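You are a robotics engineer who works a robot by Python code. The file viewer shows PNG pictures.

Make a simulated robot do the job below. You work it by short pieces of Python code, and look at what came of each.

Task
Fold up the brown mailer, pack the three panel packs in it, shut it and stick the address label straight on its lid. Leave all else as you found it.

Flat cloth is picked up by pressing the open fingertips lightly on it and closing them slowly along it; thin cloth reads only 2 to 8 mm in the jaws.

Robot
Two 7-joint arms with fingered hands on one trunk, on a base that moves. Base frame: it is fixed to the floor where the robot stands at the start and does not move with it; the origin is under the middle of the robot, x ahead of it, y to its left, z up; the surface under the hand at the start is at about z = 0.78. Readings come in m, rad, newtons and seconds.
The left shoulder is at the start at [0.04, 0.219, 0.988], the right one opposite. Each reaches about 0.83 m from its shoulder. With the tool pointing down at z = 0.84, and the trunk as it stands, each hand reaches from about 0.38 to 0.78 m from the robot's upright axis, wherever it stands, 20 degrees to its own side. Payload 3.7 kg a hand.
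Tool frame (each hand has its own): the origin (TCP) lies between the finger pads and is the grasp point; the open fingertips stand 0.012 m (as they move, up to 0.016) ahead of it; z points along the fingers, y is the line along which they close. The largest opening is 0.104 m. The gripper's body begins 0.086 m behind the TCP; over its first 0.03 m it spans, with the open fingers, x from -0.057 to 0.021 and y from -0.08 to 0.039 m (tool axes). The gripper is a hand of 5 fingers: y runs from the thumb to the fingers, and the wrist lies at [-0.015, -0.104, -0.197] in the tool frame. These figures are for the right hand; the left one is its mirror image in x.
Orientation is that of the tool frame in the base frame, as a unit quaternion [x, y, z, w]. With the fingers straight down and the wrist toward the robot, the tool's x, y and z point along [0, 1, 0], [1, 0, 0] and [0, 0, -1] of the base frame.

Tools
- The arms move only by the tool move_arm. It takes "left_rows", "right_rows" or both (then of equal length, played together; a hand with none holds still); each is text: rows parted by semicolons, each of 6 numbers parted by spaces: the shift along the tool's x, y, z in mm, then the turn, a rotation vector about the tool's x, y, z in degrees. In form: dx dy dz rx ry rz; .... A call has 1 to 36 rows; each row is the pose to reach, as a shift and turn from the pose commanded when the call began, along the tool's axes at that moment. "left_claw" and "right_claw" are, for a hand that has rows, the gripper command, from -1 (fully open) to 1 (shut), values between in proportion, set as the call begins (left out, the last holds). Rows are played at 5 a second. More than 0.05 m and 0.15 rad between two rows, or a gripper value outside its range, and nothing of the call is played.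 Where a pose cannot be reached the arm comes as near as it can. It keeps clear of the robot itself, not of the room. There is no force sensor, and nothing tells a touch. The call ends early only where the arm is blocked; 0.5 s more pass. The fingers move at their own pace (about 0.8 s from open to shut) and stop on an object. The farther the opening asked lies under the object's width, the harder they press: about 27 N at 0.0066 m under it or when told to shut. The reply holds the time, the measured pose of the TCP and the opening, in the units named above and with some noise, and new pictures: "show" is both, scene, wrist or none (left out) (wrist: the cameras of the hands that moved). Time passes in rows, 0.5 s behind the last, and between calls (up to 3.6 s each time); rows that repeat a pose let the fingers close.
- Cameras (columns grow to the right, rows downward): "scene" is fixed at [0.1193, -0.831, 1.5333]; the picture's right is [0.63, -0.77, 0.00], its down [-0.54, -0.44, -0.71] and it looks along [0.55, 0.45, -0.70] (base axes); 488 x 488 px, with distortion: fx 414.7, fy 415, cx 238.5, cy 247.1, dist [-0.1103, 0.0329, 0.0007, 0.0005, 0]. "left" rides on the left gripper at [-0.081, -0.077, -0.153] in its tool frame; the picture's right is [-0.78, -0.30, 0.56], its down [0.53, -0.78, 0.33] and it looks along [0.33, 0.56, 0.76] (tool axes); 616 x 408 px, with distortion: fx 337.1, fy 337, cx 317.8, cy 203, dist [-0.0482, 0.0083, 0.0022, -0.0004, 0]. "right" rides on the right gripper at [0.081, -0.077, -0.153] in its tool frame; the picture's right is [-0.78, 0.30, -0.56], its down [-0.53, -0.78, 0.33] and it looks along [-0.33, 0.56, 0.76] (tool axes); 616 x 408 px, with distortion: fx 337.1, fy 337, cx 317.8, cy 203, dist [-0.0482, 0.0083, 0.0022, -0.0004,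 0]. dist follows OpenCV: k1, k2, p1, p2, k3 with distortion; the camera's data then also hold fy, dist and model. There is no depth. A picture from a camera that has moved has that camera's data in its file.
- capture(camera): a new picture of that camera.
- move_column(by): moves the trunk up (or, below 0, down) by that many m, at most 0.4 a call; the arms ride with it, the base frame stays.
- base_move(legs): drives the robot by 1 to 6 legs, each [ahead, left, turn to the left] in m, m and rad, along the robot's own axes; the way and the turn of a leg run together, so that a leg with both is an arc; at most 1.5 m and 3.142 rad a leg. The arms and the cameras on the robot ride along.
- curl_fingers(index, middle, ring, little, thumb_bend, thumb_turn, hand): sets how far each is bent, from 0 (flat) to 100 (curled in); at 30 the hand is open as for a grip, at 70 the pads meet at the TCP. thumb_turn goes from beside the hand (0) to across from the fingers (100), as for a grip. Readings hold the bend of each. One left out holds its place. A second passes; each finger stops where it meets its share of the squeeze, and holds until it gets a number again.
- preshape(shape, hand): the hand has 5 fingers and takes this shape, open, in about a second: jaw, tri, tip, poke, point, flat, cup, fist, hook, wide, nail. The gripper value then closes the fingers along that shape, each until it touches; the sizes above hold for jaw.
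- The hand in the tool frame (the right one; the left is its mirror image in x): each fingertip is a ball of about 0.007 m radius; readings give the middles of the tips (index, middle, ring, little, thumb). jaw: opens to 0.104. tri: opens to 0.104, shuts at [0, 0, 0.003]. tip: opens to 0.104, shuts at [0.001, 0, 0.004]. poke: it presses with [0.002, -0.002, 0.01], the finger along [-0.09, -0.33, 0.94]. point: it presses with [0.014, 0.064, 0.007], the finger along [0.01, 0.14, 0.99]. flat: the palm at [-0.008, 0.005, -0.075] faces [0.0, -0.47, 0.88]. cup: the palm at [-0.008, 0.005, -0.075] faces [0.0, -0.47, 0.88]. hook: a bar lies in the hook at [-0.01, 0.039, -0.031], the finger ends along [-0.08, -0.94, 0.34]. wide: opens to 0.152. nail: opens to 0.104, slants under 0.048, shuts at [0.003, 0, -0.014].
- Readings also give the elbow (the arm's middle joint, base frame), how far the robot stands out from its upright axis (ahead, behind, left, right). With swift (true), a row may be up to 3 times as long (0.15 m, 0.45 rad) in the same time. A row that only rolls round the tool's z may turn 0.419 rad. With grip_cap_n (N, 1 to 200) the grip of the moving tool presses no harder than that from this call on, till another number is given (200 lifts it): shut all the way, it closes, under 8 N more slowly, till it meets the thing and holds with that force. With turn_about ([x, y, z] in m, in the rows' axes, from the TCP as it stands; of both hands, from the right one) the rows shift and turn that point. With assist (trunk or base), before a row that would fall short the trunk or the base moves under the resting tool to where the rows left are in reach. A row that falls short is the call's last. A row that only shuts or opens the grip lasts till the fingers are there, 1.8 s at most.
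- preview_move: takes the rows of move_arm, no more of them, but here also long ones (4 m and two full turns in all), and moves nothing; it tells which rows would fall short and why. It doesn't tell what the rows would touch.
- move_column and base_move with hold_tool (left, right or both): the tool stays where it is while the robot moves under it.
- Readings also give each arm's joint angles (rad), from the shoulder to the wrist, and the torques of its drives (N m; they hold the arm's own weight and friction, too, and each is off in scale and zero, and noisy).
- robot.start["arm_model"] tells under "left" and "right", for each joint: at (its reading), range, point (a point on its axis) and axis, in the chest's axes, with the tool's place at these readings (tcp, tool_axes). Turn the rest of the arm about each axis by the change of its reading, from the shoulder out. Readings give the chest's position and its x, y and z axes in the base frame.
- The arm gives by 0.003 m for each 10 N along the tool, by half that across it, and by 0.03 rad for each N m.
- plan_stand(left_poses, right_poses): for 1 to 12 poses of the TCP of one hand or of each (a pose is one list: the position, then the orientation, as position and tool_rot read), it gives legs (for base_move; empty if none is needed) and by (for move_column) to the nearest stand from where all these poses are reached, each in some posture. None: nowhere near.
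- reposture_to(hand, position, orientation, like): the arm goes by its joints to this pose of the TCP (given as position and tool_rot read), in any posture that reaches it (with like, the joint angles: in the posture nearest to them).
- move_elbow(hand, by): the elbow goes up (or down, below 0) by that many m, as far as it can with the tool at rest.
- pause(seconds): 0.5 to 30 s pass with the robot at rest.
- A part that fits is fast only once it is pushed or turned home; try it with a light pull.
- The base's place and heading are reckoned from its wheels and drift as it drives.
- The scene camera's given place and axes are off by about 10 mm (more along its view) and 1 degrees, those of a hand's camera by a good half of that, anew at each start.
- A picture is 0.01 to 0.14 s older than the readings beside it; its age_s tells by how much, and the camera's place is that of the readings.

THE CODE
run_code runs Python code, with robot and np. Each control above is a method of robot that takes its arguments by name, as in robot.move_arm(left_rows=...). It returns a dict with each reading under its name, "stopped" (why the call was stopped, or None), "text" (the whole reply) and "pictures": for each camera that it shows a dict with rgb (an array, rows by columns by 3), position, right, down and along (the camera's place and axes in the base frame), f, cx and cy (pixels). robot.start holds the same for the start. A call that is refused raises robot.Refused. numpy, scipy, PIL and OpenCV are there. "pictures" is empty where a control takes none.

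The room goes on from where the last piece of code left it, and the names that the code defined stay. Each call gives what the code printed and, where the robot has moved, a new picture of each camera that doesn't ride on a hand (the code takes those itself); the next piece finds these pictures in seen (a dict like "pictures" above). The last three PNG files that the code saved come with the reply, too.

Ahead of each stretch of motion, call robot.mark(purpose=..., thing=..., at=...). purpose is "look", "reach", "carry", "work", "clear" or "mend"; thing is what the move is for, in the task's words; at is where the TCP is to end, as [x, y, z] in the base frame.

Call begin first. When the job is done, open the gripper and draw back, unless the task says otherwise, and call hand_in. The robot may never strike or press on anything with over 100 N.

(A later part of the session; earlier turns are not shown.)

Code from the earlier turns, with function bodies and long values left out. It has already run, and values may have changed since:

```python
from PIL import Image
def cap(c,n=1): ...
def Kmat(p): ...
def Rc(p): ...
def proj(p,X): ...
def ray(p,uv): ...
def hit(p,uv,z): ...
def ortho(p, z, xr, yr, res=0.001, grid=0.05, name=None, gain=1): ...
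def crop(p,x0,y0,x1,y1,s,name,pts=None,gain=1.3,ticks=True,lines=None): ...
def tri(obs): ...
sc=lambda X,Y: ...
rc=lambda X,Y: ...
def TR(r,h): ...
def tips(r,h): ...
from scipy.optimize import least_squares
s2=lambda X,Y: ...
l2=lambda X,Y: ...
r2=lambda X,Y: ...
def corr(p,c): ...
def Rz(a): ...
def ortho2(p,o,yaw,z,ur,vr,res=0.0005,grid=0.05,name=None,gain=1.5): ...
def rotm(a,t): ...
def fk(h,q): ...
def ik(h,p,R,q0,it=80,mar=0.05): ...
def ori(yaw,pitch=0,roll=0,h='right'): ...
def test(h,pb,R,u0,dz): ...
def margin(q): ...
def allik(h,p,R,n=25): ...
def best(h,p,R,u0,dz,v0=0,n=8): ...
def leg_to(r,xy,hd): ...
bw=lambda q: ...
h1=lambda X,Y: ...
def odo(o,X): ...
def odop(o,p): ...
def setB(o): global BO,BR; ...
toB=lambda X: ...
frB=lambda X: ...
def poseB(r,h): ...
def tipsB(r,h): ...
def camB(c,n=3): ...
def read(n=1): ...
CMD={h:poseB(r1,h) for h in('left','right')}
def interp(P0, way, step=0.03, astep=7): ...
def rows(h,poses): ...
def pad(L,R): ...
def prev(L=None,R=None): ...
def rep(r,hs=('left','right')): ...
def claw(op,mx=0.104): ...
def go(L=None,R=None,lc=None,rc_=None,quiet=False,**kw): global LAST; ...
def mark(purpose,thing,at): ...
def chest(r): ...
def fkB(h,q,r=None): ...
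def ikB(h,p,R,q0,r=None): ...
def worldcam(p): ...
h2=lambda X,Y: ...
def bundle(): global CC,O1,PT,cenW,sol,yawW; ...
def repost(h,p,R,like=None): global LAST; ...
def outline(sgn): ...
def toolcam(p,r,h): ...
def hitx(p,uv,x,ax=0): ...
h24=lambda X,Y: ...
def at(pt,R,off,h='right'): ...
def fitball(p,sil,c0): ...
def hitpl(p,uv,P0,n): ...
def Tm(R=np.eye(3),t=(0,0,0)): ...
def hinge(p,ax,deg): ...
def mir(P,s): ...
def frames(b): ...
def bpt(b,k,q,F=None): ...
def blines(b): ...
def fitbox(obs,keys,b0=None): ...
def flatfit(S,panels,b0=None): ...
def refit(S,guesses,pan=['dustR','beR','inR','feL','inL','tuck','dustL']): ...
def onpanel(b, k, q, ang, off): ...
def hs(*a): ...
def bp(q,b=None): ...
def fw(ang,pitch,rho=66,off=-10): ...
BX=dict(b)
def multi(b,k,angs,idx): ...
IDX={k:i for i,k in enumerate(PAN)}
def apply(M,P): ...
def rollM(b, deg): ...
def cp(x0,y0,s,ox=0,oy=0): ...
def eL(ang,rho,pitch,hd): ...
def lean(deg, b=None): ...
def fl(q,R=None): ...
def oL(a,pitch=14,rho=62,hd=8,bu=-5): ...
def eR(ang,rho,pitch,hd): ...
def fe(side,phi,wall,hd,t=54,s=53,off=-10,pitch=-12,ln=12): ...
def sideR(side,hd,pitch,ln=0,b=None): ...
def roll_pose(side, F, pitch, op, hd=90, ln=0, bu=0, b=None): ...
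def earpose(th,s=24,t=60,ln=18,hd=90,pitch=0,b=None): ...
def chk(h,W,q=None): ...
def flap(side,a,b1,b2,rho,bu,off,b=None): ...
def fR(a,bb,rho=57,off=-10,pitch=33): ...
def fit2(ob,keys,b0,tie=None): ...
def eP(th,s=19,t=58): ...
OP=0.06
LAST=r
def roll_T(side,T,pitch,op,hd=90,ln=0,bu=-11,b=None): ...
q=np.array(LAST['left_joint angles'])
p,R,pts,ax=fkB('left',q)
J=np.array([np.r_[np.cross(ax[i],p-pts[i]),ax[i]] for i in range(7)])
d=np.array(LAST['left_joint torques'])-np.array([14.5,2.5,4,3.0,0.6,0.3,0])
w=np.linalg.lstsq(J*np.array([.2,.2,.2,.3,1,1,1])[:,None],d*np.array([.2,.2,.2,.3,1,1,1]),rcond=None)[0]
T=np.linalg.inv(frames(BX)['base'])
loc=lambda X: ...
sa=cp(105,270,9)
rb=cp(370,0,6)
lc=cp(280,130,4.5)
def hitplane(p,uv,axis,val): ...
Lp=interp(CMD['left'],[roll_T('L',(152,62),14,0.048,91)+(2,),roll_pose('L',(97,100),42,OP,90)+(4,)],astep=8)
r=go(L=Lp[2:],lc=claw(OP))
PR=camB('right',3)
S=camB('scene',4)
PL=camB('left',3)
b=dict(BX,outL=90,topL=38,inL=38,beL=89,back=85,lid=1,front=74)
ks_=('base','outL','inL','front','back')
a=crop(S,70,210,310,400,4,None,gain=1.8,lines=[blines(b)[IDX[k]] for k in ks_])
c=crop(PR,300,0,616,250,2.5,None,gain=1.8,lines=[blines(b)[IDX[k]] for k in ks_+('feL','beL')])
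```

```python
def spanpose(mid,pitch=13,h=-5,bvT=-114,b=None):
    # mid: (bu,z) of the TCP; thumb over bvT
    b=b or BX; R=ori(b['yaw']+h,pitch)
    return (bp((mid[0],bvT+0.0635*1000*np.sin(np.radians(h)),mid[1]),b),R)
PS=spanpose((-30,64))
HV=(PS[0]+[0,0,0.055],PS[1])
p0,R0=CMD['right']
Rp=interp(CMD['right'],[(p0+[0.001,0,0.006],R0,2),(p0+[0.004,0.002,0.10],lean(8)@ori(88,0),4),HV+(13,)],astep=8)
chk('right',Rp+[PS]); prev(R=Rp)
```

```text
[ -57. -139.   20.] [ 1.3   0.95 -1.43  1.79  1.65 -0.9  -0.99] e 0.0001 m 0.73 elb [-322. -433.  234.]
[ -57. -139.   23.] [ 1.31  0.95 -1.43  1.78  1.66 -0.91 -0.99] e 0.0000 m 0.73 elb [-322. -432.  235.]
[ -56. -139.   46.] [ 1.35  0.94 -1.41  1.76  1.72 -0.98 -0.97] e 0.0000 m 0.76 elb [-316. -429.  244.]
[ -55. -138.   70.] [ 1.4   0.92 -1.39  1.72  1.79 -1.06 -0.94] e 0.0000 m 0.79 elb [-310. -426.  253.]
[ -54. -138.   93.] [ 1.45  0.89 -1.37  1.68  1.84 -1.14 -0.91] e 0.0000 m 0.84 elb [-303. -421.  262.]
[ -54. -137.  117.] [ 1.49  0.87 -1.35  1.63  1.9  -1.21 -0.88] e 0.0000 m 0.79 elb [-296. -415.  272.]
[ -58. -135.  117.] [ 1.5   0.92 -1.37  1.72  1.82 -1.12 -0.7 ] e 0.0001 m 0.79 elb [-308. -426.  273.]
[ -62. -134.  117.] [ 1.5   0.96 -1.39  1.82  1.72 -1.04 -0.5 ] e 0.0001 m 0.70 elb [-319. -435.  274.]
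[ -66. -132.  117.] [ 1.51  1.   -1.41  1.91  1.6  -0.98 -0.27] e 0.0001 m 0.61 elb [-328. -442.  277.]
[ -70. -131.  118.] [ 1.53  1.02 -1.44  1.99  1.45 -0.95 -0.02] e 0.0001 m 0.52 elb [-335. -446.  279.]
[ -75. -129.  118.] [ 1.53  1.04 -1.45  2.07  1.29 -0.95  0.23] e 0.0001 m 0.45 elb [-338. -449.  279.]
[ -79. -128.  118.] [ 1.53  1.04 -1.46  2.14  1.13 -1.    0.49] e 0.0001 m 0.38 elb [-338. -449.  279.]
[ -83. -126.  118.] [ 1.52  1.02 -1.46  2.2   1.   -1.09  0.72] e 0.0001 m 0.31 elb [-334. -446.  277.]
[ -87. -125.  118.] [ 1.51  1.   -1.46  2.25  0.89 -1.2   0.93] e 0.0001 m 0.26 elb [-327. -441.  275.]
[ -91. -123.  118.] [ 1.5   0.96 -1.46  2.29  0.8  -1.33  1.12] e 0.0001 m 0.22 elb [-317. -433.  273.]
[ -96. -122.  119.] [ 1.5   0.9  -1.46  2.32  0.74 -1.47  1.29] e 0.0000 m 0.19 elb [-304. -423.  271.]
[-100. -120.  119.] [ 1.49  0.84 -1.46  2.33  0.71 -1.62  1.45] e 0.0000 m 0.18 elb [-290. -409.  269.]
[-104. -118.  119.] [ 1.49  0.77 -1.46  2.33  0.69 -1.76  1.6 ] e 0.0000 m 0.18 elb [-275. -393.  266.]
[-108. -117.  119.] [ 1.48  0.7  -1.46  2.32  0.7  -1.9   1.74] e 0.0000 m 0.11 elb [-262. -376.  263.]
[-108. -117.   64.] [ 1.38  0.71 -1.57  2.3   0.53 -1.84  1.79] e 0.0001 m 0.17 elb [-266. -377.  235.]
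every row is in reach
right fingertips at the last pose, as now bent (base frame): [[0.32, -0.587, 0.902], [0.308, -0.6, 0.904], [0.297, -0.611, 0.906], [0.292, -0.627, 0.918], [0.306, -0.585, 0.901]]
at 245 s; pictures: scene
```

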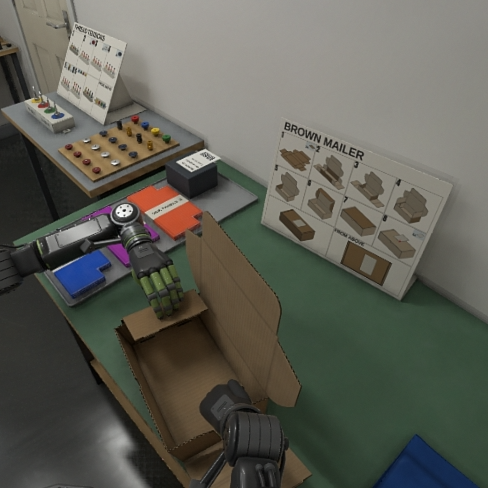

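```python
PS=spanpose((-30,64),h=-3,bvT=-118); HV=(PS[0]+[0,0,0.048],PS[1])
mark('mend','brown mailer front and back walls',PS[0])
p0,R0=CMD['right']
r=go(R=interp(CMD['right'],[(p0+[0.003,-0.001,0.012],R0,2)]),quiet=True)
Rp=interp(CMD['right'],[(p0+[0.004,-0.001,0.018],R0,1),(p0+[0.004,0.002,0.10],lean(8)@ori(88,0),4),HV+(13,)],astep=8)
r=go(R=Rp,rc_=claw(0.022))
r=robot.preshape(shape='wide',hand='right'); LAST=r; rep(r); print(r['right_fingertips'],r['right_bend'])
PR=camB('right',3); S=camB('scene',4); PL=camB('left',3)
b=dict(BX,outL=90,topL=38,inL=38,beL=89,back=74,lid=1,front=74)
a=crop(S,70,200,340,488,3,None,gain=1.8,lines=blines(b)); c=crop(PR,0,0,616,408,1.7,None,gain=1.8,lines=blines(b))
Image.fromarray(hs(a,c)).save('a.png'); crop(PL,100,0,616,408,2.2,'b.png',gain=1.6,lines=[blines(b)[IDX[k]] for k in ks_])
```

```text
right p [-109.  -119.6  115.8] err [-0.5 -0.9  3.8] [ 0.2 -0.6 -0.2] open 0.0214 q [ 1.45  0.73 -1.43  2.35  0.67 -1.89  1.7 ] elb [-267. -385.  254.]
   tips [[-90.1, -118.8, 115.9], [-94.3, -135.3, 116.3], [-100.6, -150.4, 119.5], [-105.8, -164.8, 131.7], [-126.1, -115.1, 108.1]] tq [12.7 -0.1  5.1 -0.2 -0.8 -0.1  0. ]
left p [-29.4 119.6  78.8] err [ 1.3  0.8 -0.1] [ 0.  0. -0.] open 0.0606 q [ 1.03  0.46 -0.78  0.94  2.25 -1.57 -1.48] elb [-253.  378.  141.]
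   tips [[-42.5, 91.3, 100.5], [-26.0, 87.3, 101.5], [-9.0, 86.7, 104.3], [6.6, 87.6, 114.0], [-23.0, 145.4, 51.6]] tq [15.5  3.1  2.4  3.9  1.1  0.  -0.2]
right p [-109.1 -119.5  115.7] err [-0.6 -0.9  3.7] [-0.  -0.5  0.2] open 0.1495 q [ 1.45  0.73 -1.43  2.35  0.67 -1.89  1.7 ] elb [-267. -385.  254.]
   tips [[-35.1, -135.4, 146.6], [-40.8, -151.4, 143.8], [-47.0, -167.2, 148.0], [-60.3, -184.3, 164.8], [-189.4, -96.5, 109.2]] tq [12.3  0.4  4.9  0.2 -1.  -0.1  0. ]
[[0.0059, 0.0806, -0.0124], [-0.0111, 0.0791, -0.01], [-0.028, 0.0787, -0.0144], [-0.0481, 0.0749, -0.0326], [-0.0009, -0.0827, -0.013]] [16.0, 18.0, 16.0, 4.0, 0.0, 100.0]
at 251 s; pictures: scene, a.png, b.png
```

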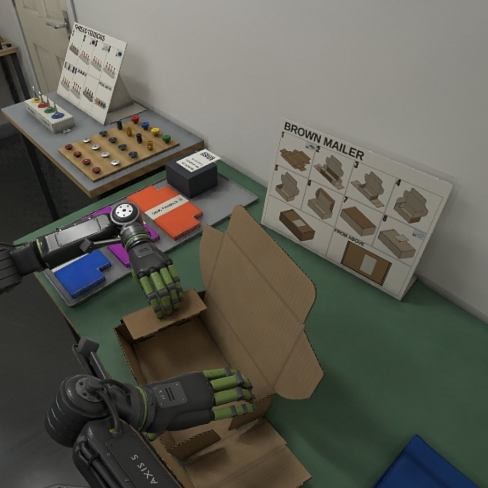

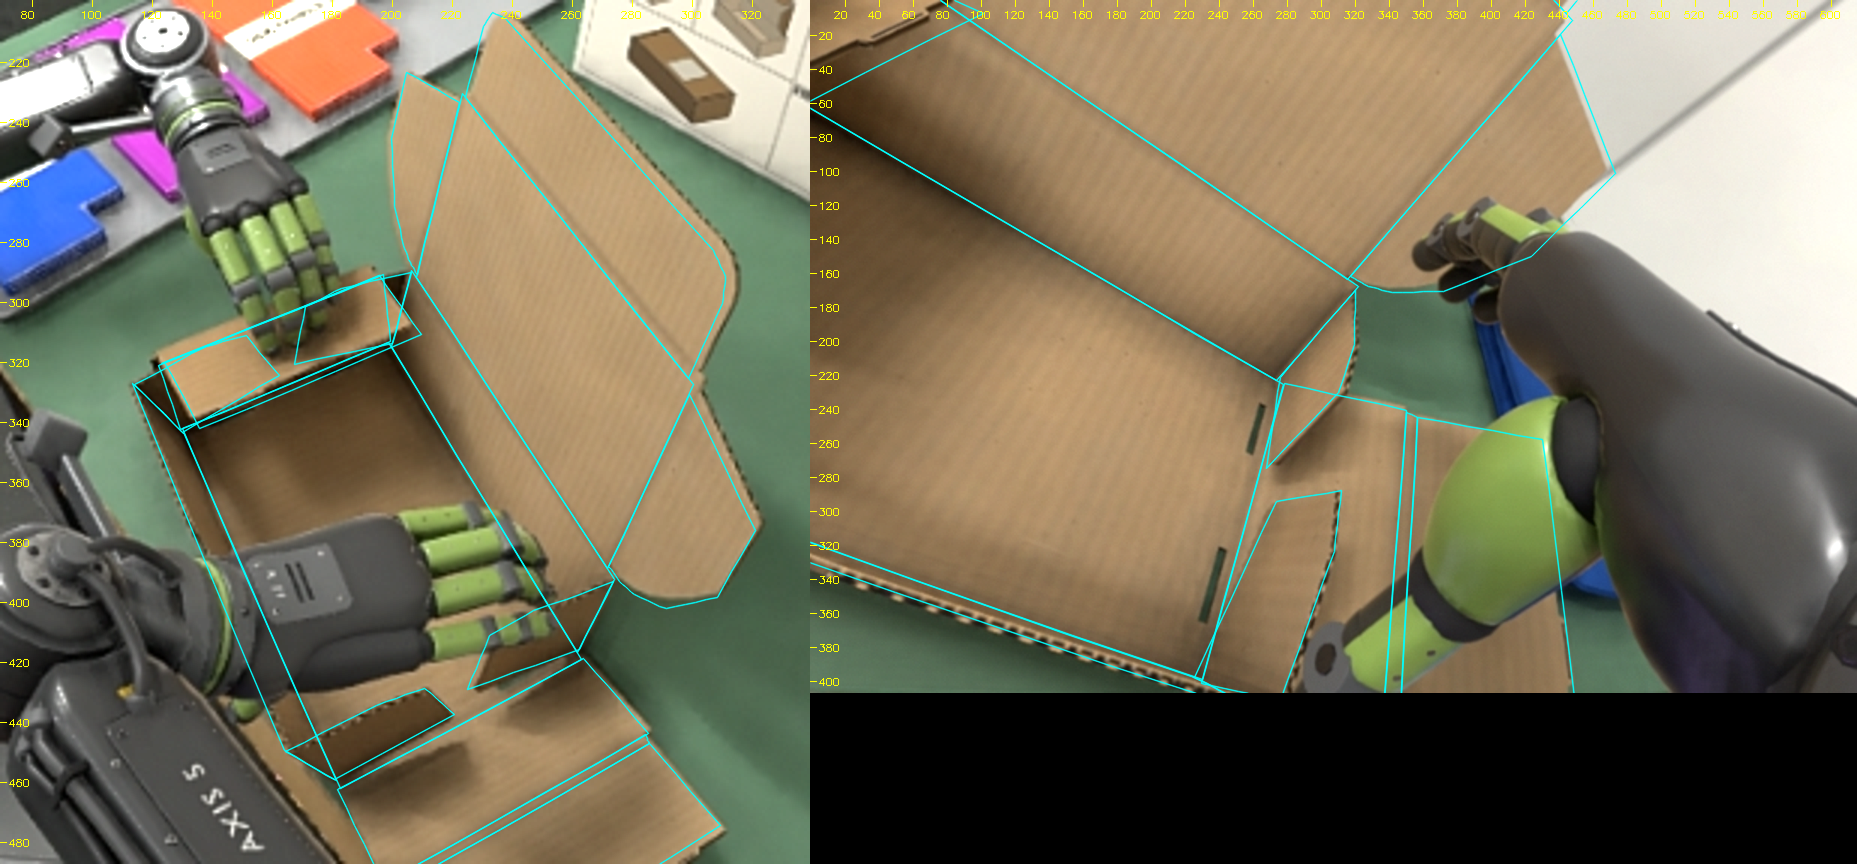

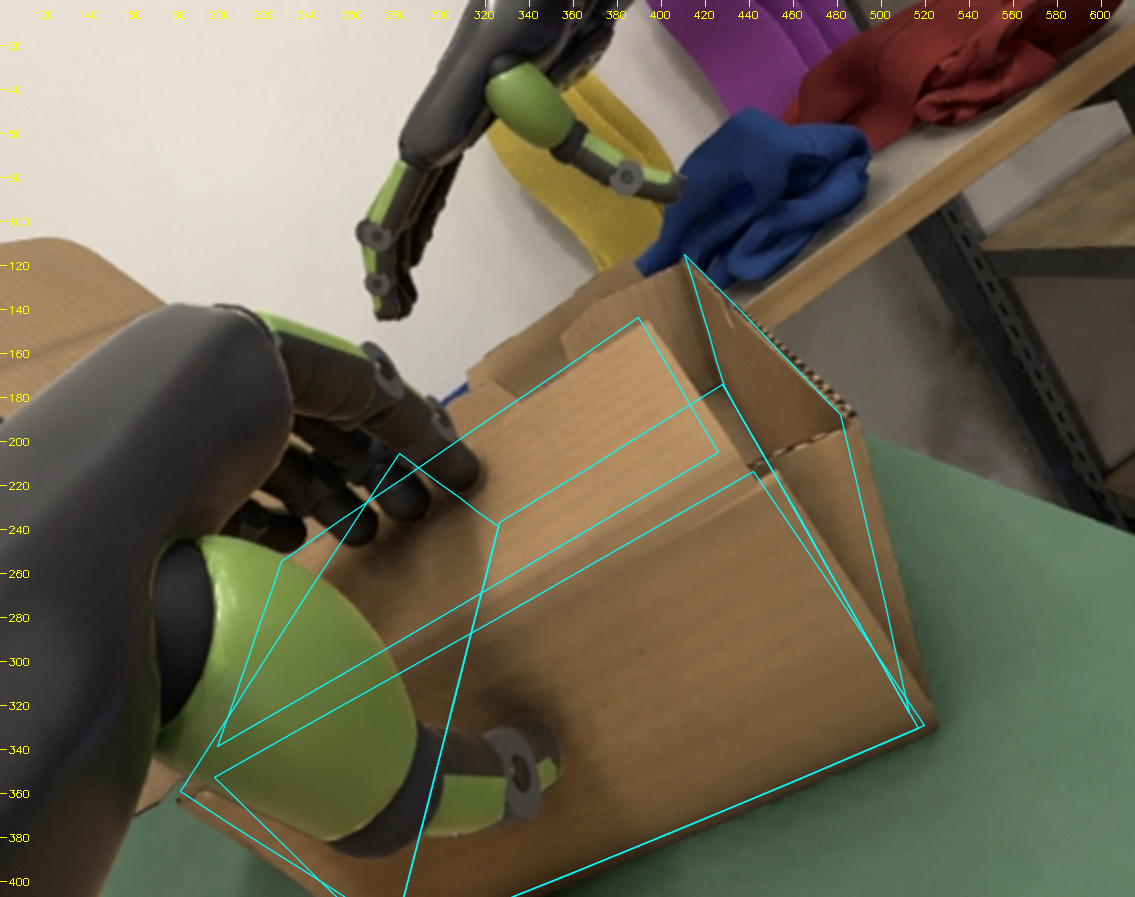

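```python
CMD['right']=poseB(LAST,'right')
r=robot.curl_fingers(index=8,middle=9,ring=8,thumb_bend=27,hand='right'); LAST=r; print(r['right_fingertips'],r['right_bend'])
PR=camB('right',4); S=camB('scene',4); PL=camB('left',3)
b=dict(BX,outL=90,topL=38,inL=38,beL=89,back=74,lid=1,front=74)
crop(PR,200,120,440,408,3.5,'a.png',gain=1.6); crop(PL,220,0,500,220,4,'b.png',gain=1.6); crop(S,130,330,330,488,5,'c.png',gain=1.6)
```

```text
[[0.0099, 0.0871, -0.0156], [-0.0112, 0.0845, -0.0051], [-0.0312, 0.0885, -0.015], [-0.0457, 0.0773, -0.0363], [-0.0166, -0.0581, -0.0009]] [9.0, 15.0, 9.0, 0.0, 18.0, 100.0]
at 252 s; pictures: scene, a.png, b.png, c.png
```

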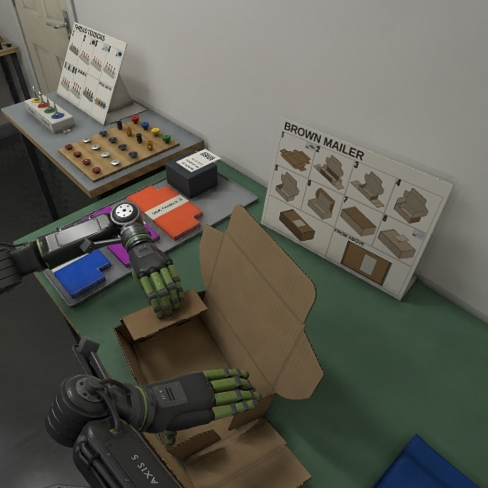

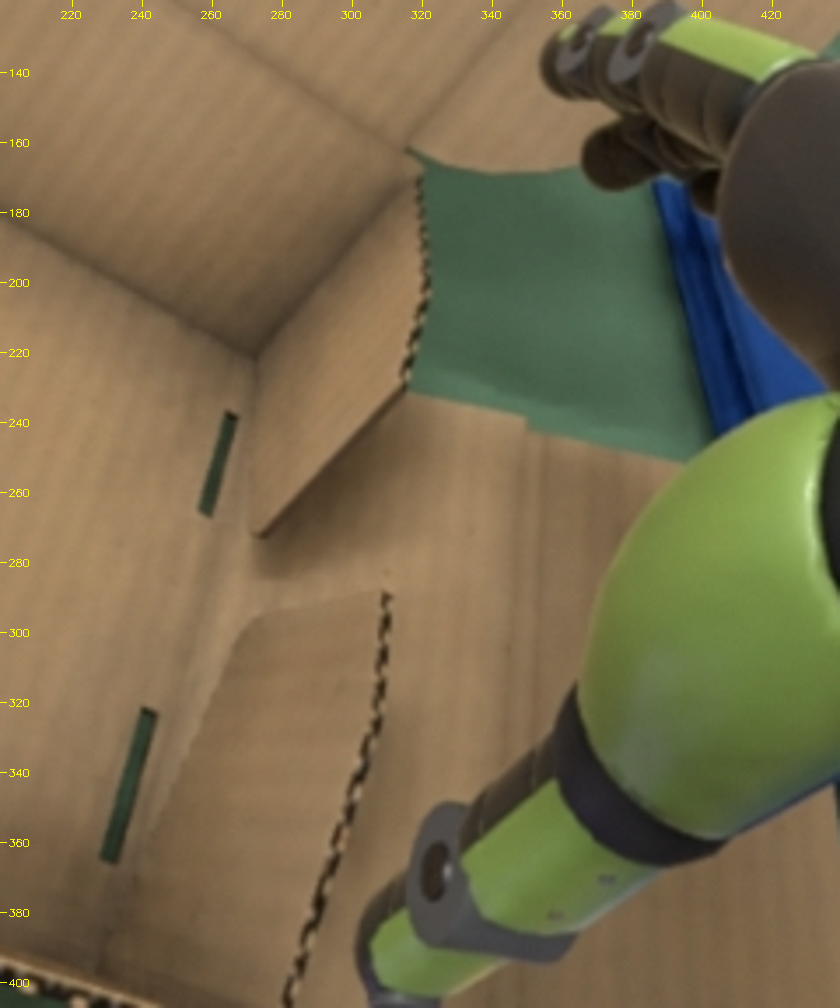

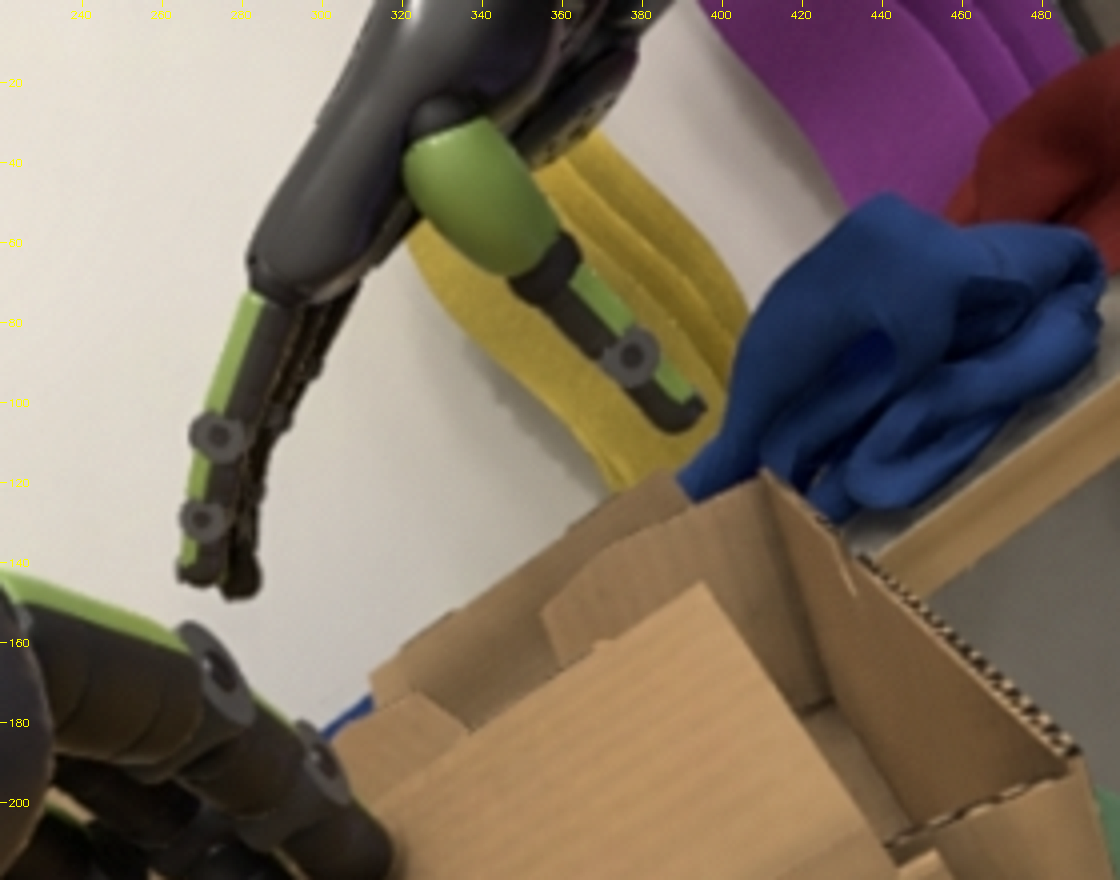

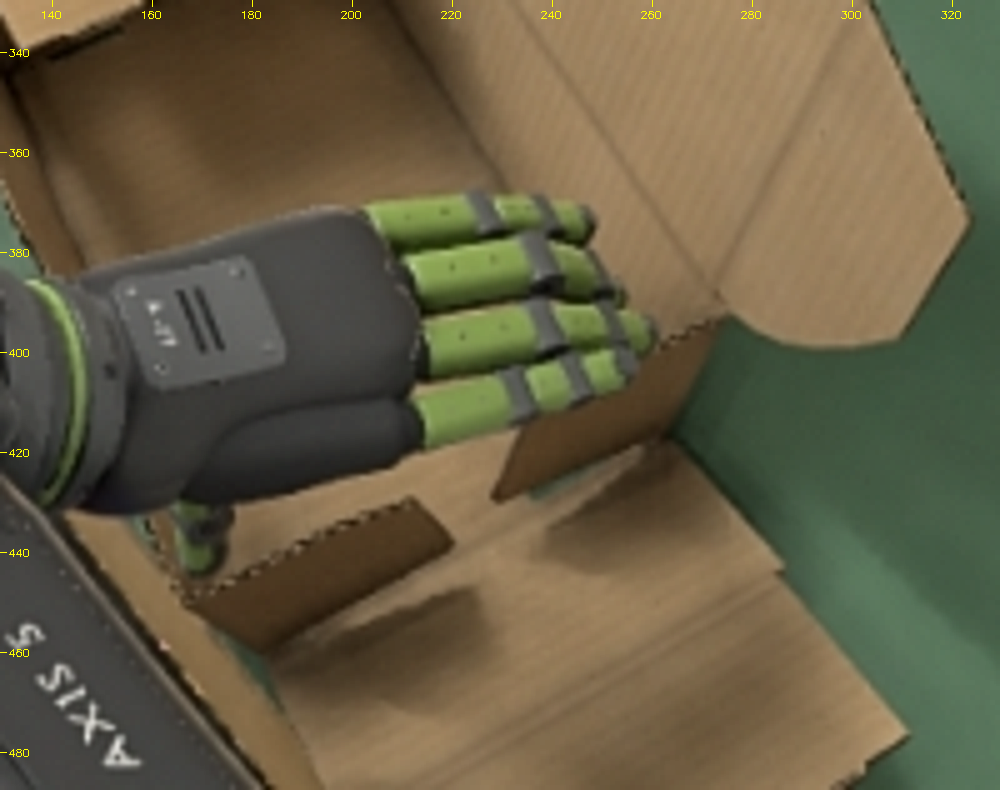

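```python
r=robot.capture(camera='scene'); print([k for k in r][:8])
if 'right_fingertips' not in r: r=robot.pause(seconds=0.5)
LAST=r; print(r['right_fingertips'],r['right_bend']); rep(r)
PR2=camB('right',4); S2=camB('scene',4); PL2=camB('left',3)
ra=cp(200,120,3.5); sc=cp(130,330,5); lb=cp(220,0,4)
T=np.linalg.inv(frames(BX)['base'])
for nm,o in [('be low tip',[(PR,ra(262,538)),(S,sc(494,499))]),('be hinge top',[(PR,ra(418,172)),(S,sc(722,314))]),('be chamfer lo',[(PR,ra(407,388)),(PL,lb(331,738))]),('be corner',[(PR,ra(428,295)),(PL,lb(417,693))]),('fe top tip',[(PR,ra(388,594)),(S,sc(412,499)),(PL,lb(543,604))]),('front top R',[(S,sc(184,601)),(PL,lb(766,470))])]:
    X,res=tri(o); print(nm,loc(X),res)
print('slots',[loc(x) for x in hit(PR,[ra(232,414),ra(205,515),ra(150,710),ra(108,862)],0)])
crop(PL2,220,0,500,220,4,'b.png',gain=1.6,pts=tipsB(r,'right'))
```

```text
['stopped', 'text', 'taken', 'pictures']
[[0.0099, 0.0871, -0.0156], [-0.011, 0.0927, -0.0077], [-0.0308, 0.0889, -0.0163], [-0.0457, 0.0773, -0.0363], [-0.0166, -0.0581, -0.0009]] [9.0, 10.0, 8.0, 0.0, 25.0, 100.0]
left p [-29.1 119.6  78.7] err [ 1.6  0.8 -0.2] [0.  0.1 0.1] open 0.0603 q [ 1.03  0.46 -0.78  0.94  2.25 -1.57 -1.48] elb [-252.  380.  144.]
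   tips [[-42.1, 91.3, 100.4], [-25.9, 88.0, 100.9], [-8.7, 86.7, 104.2], [6.9, 87.7, 113.8], [-22.8, 145.4, 51.5]] tq [15.4  3.8  2.4  4.1  1.2 -0.1 -0.1]
right p [-109.  -119.6  115.6] err [ 0.1 -0.1 -0.1] [0. 0. 0.] open 0.1342 q [ 1.45  0.73 -1.43  2.35  0.67 -1.89  1.7 ] elb [-267. -385.  254.]
   tips [[-28.5, -133.3, 151.1], [-27.5, -155.4, 144.7], [-38.6, -172.7, 152.1], [-58.1, -182.5, 168.9], [-168.1, -119.2, 103.0]] tq [12.3 -0.3  5.2 -0.2 -0.9 -0.1  0. ]
be low tip [  10.2 -135.5   27.3] [array([-0.1, -0.8]), array([-0.2,  0.3])]
be hinge top [ 102.4 -132.6   72.3] [array([-0. , -0.2]), array([-0. ,  0.1])]
be chamfer lo [  51.2 -143.7   72. ] [array([  5.7, -15.7]), array([10.3,  0.3])]
be corner [  32.1 -130.    85.6] [array([-6.4, 11.7]), array([-7.6, -1.4])]
fe top tip [ -21.9 -141.4   76.8] [array([ 0. , -0.4]), array([-0.3,  0.3]), array([-0.3,  0.2])]
front top R [ -99.6 -135.    72.6] [array([-0.4,  0.2]), array([-0.6,  0.4])]
slots [array([  59.2, -130.3,    0. ]), array([  26.2, -131.2,    0. ]), array([ -26.6, -131.8,   -0. ]), array([ -60. , -132.3,    0. ])]
at 253 s; pictures: scene, b.png
```

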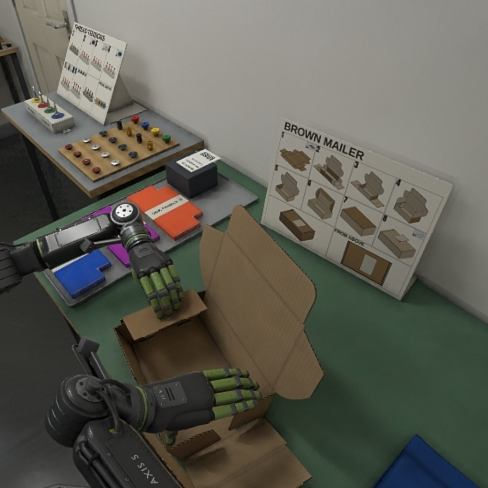

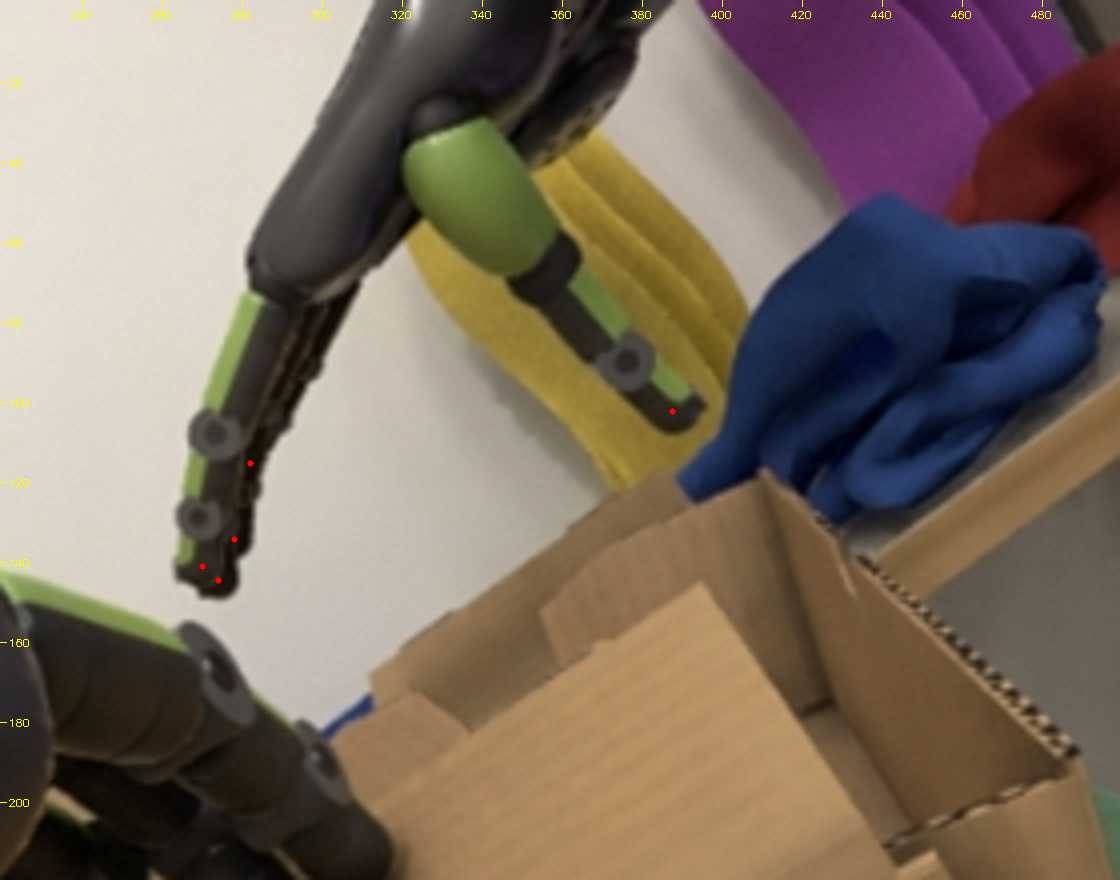

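```python
oT=np.array(LAST['right_fingertips'][4]); oM=np.array(LAST['right_fingertips'][1])
def spanP(Tb,Mbv,Mz):
    def f(x):
        R=ori(BX['yaw']+x[0],x[1]); p=bp(Tb)-R@oT; m=loc2(p+R@oM); return [m[1]-Mbv,m[2]-Mz]
    s=least_squares(f,[-7,8]); R=ori(BX['yaw']+s.x[0],s.x[1]); p=bp(Tb)-R@oT; print(s.x.round(1),loc2(p+R@oM).round(1)); return (p,R)
def loc2(X): T=np.linalg.inv(frames(BX)['base']); return (T[:3,:3]@X+T[:3,3])*1000
A=spanP((-121,-119,92),-134,119); B_=spanP((-120,-119,67),-134,97); C=spanP((-96,-120,65),-134.3,94); D=spanP((-96,-120,63),-134.3,88)
Rp=interp(CMD['right'],[A+(2,),B_+(2,),C+(3,),D+(2,)]); chk('right',Rp); prev(R=Rp)
r=go(R=Rp); rep(r,['left'])
print([loc2(x).round(1) for x in tipsB(r,'right')])
PR=camB('right',3); S=camB('scene',4); PL=camB('left',3)
b=dict(BX,outL=90,topL=38,inL=38,beL=89,back=75,lid=1,front=88)
a=crop(S,100,280,330,488,4,None,gain=1.8,lines=[blines(b)[IDX[k]] for k in('front','beR')]); c=crop(PR,150,60,470,408,2.5,None,gain=1.8,lines=[blines(b)[IDX[k]] for k in('front','beR','feR')])
Image.fromarray(hs(a,c)).save('a.png'); crop(PL,220,0,540,260,3.5,'b.png',gain=1.6,lines=[blines(b)[IDX[k]] for k in('front','beR')])
```

```text
[-8.   7.7] [  26.9 -134.   119. ]
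[-8.   8.9] [  27.3 -134.    97. ]
[-7.7  8.5] [  51.6 -134.3   94. ]
[-7.7  7. ] [  52.3 -134.3   88. ]
[-123. -110.  107.] [ 1.43  0.68 -1.41  2.35  0.72 -1.95  1.76] e 0.0000 m 0.05 elb [-257. -370.  247.]
[-137. -101.   99.] [ 1.51  0.64 -1.5   2.34  0.82 -1.96  1.9 ] e 0.0001 m 0.05 elb [-247. -359.  264.]
[-136. -101.   87.] [ 1.48  0.64 -1.53  2.35  0.78 -1.95  1.92] e 0.0000 m 0.06 elb [-247. -359.  258.]
[-136. -101.   75.] [ 1.46  0.64 -1.57  2.35  0.73 -1.94  1.93] e 0.0000 m 0.07 elb [-248. -358.  251.]
[-128. -103.   74.] [ 1.46  0.65 -1.57  2.32  0.72 -1.91  1.91] e 0.0000 m 0.10 elb [-250. -361.  252.]
[-120. -105.   73.] [ 1.47  0.66 -1.57  2.3   0.72 -1.88  1.88] e 0.0000 m 0.12 elb [-251. -364.  253.]
[-113. -107.   73.] [ 1.47  0.67 -1.57  2.28  0.71 -1.86  1.86] e 0.0002 m 0.15 elb [-253. -366.  253.]
[-113. -107.   71.] [ 1.47  0.67 -1.57  2.27  0.73 -1.85  1.85] e 0.0001 m 0.16 elb [-254. -367.  253.]
[-112. -107.   69.] [ 1.46  0.67 -1.56  2.26  0.74 -1.84  1.85] e 0.0001 m 0.17 elb [-254. -368.  252.]
every row is in reach
right fingertips at the last pose, as now bent (base frame): [[0.388, -0.612, 0.878], [0.384, -0.633, 0.871], [0.369, -0.648, 0.879], [0.35, -0.654, 0.898], [0.25, -0.564, 0.847]]
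right p [-111.6 -105.9   68.7] err [ 0.8  1.4 -0.4] [ 0.2  0.4 -0.5] open 0.1349 q [ 1.59  0.65 -1.69  2.25  0.81 -1.77  1.93] elb [-253. -369.  283.]
   tips [[-29.3, -128.4, 94.2], [-30.3, -150.8, 88.5], [-43.0, -166.8, 95.0], [-61.3, -175.5, 113.5], [-174.2, -106.7, 65.6]] tq [12.7 -0.3  5.5  0.  -0.9 -0.2  0.1]
left p [-29.2 119.6  78.8] err [ 1.5  0.8 -0.1] [0.  0.1 0.1] open 0.0605 q [ 1.03  0.46 -0.78  0.95  2.25 -1.57 -1.47] elb [-250.  381.  144.]
   tips [[-42.2, 91.3, 100.5], [-25.2, 88.5, 101.6], [-8.8, 86.7, 104.3], [6.8, 87.7, 113.9], [-22.9, 145.4, 51.6]] tq [15.4  3.8  2.3  4.   1.2 -0.1 -0.1]
[array([  49.2, -112. ,   94.2]), array([  53.7, -133.9,   88.5]), array([  45.1, -152.5,   95. ]), array([  29.4, -165.3,  113.5]), array([ -96.6, -125.4,   65.6])]
at 255 s; pictures: scene, a.png, b.png
```

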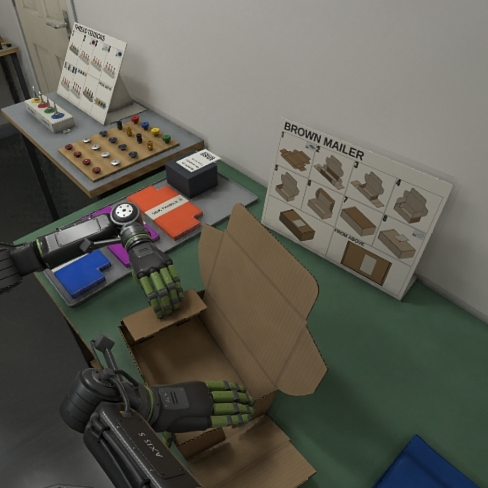

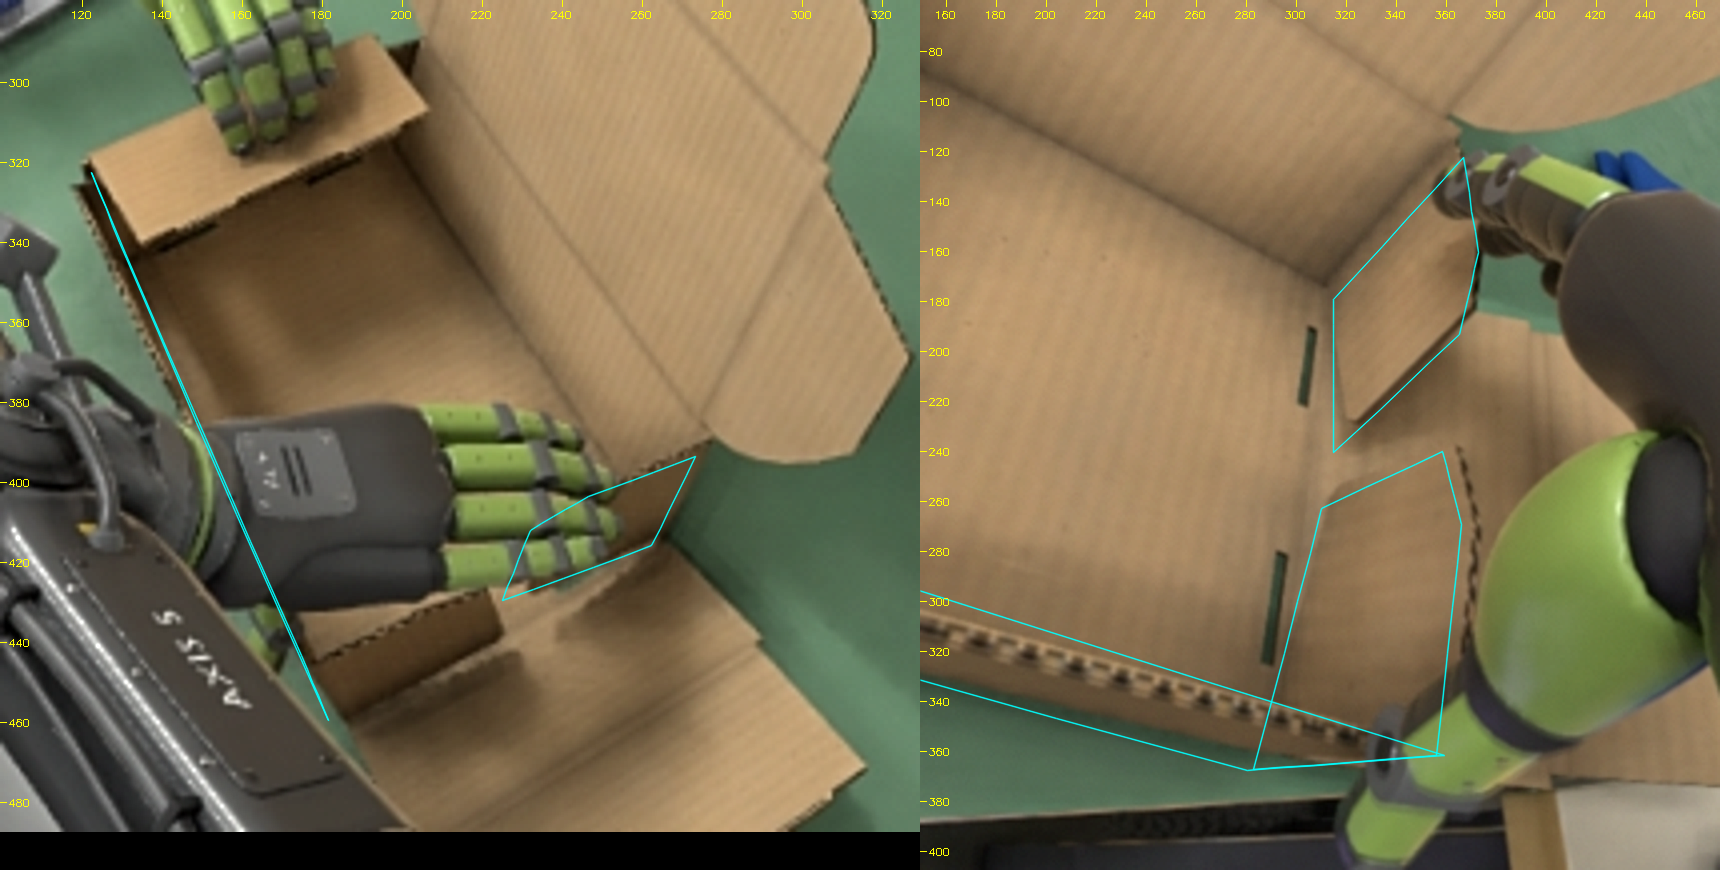

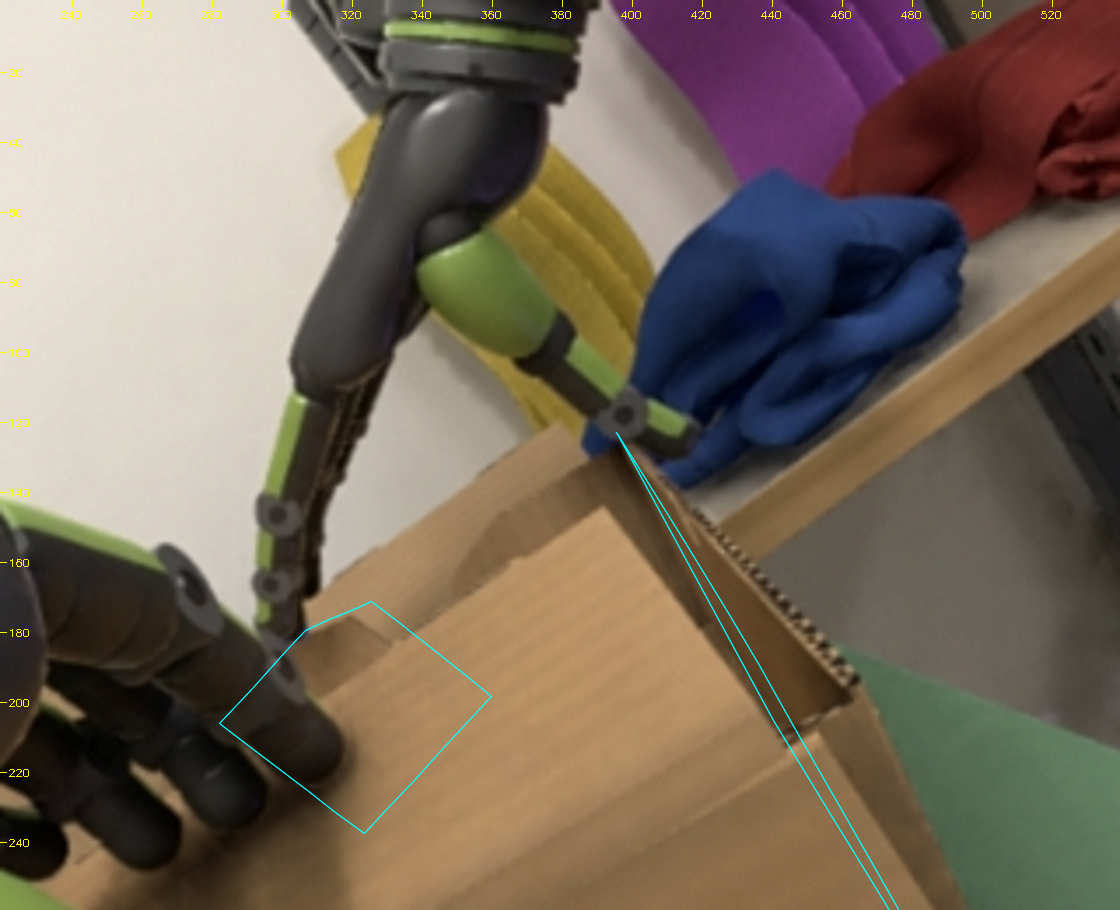

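```python
fa=cp(100,280,4); ra=cp(150,60,2.5,920); lb=cp(220,0,3.5)
ob=[(PR,'base',(60,-131.3),ra(1312,328)),(PR,'base',(26.3,-131.3),ra(1303,405)),(PR,'base',(-26.3,-131.3),ra(1281,553)),(PR,'base',(-60,-131.3),ra(1267,664)),(PR,'base',(80.5,-133),ra(1326,287)),(PR,'beR',(84,-212),ra(1351,420)),(PR,'back',(158.5,-127),ra(1449,114))]
ob+=[(S,'dustR',(286,-196),fa(911,357)),(S,'inR',(75.5,-298),fa(865,766)),(S,'outR',(82,-215),fa(762,637)),(S,'front',(-158.5,134),fa(76,186)),(S,'base',(26.3,131.3),fa(306,182)),(S,'base',(60,131.3),fa(347,164)),(S,'back',(158.5,134),fa(418,42)),(S,'back',(158.5,-134),fa(712,439)),(S,'front',(-158.5,-134),fa(308,664))]
ob+=[(PL,'front',(-158.5,134),lb(848,692)),(PL,'front',(-158.5,-134),lb(620,441))]
b=fit2(ob,['u','v','yaw','back','lid','front','outR','beR'],dict(BX,back=74,front=80))
Tb=np.linalg.inv(frames(b)['base']); print([((Tb[:3,:3]@p+Tb[:3,3])*1000).round(1) for p in tipsB(LAST,'right')])
Te=np.linalg.inv(frames(b)['beR']); print(((Te[:3,:3]@tipsB(LAST,'right')[1]+Te[:3,3])*1000).round(1))
crop(PR,300,90,440,240,6,'a.png',gain=2,lines=[blines(b)[IDX[k]] for k in('beR',)],pts=tipsB(LAST,'right'))
```

```text
{'u': -48.9, 'v': -9.1, 'yaw': -11.4, 'back': 71.2, 'lid': 2.6, 'front': 82.5, 'outR': 25.6, 'beR': 91.0} res [0.3, -0.4, -0.5, 0.4, 0.2, -0.2, -0.3, 0.4, -1.4, -0.5, -0.4, 1.5, -2.6, 0.0, 0.2, 0.5, 0.5, -0.5, -0.0, 1.4, -0.9, 0.5, 0.3, 1.0, 3.9, -1.0, 1.8, -1.3, 0.8, -1.0, -0.7, 0.3, -1.2, -7.3, -1.1, -2.8]
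[array([  42.9, -113.1,   94.2]), array([  46.4, -135.2,   88.5]), array([  37.1, -153.5,   95. ]), array([  20.8, -165.6,  113.5]), array([-103.4, -120.6,   65.6])]
[ 153.3 -194.7   -2.3]
at 255 s; pictures: a.png
```

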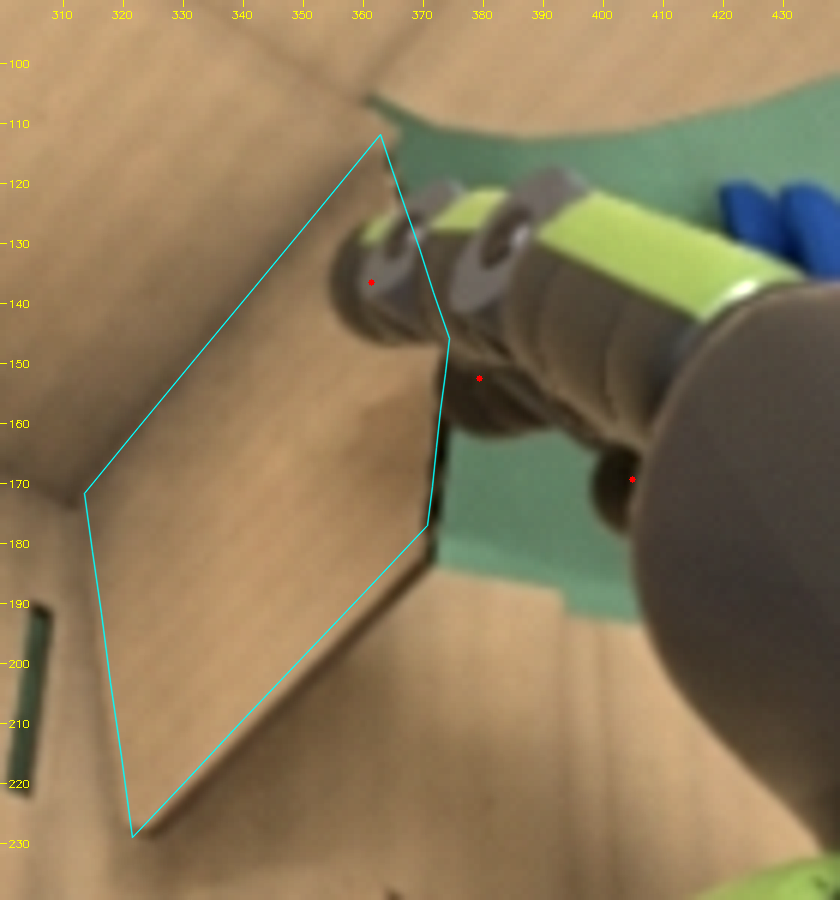

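```python
BX.update(u=b['u'],v=b['v'],yaw=b['yaw'],outR=26); yb=BX['yaw']
r=robot.curl_fingers(middle=27,thumb_bend=32,hand='right'); LAST=r; print(r['right_fingertips'],r['right_bend']); rep(r)
print([loc2(x).round(1) for x in tipsB(r,'right')])
PR=camB('right',3); S=camB('scene',4); PL=camB('left',3)
b=dict(BX,outL=90,topL=38,inL=38,beL=89,back=88,lid=1,front=88)
a=crop(S,100,200,330,488,3.2,None,gain=1.8,lines=[blines(b)[IDX[k]] for k in('front','beR','back','lid','base')]); c=crop(PR,150,60,470,408,2.5,None,gain=1.8,lines=[blines(b)[IDX[k]] for k in('front','beR','feR','back')])
Image.fromarray(hs(a,c)).save('a.png'); crop(PL,120,0,540,360,2.6,'b.png',gain=1.6,lines=[blines(b)[IDX[k]] for k in('front','beR','lid')])
```

```text
[[0.0099, 0.0871, -0.0156], [-0.0113, 0.0581, 0.006], [-0.0308, 0.0889, -0.0163], [-0.0457, 0.0773, -0.0363], [-0.0209, -0.0451, 0.0007]] [9.0, 30.0, 8.0, 0.0, 0.0, 100.0]
left p [-29.2 119.8  78.6] err [ 1.4  1.  -0.3] [ 0.1  0.  -0.1] open 0.0603 q [ 1.03  0.46 -0.78  0.94  2.25 -1.57 -1.47] elb [-253.  380.  144.]
   tips [[-42.3, 91.5, 100.2], [-25.4, 88.8, 100.0], [-8.9, 86.8, 104.1], [6.7, 87.8, 113.7], [-22.9, 145.7, 51.4]] tq [15.6  3.9  2.5  4.5  1.4  0.  -0.1]
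right p [-112.4 -104.9   70. ] err [0.1 2.4 0.9] [-0.2 -0.2 -0.5] open 0.1216 q [ 1.6   0.65 -1.69  2.25  0.8  -1.78  1.94] elb [-254. -363.  281.]
   tips [[-30.3, -127.2, 96.5], [-62.4, -137.2, 71.4], [-43.9, -165.6, 97.5], [-62.5, -174.1, 115.9], [-161.6, -107.6, 63.7]] tq [11.4  0.4  4.3 -0.5 -0.4 -0.1  0. ]
[array([  41.6, -112.1,   96.5]), array([  12.2, -128.2,   71.4]), array([  35.9, -152.4,   97.5]), array([  19.4, -164.5,  115.9]), array([ -90.9, -118.9,   63.7])]
at 256 s; pictures: scene, a.png, b.png
```

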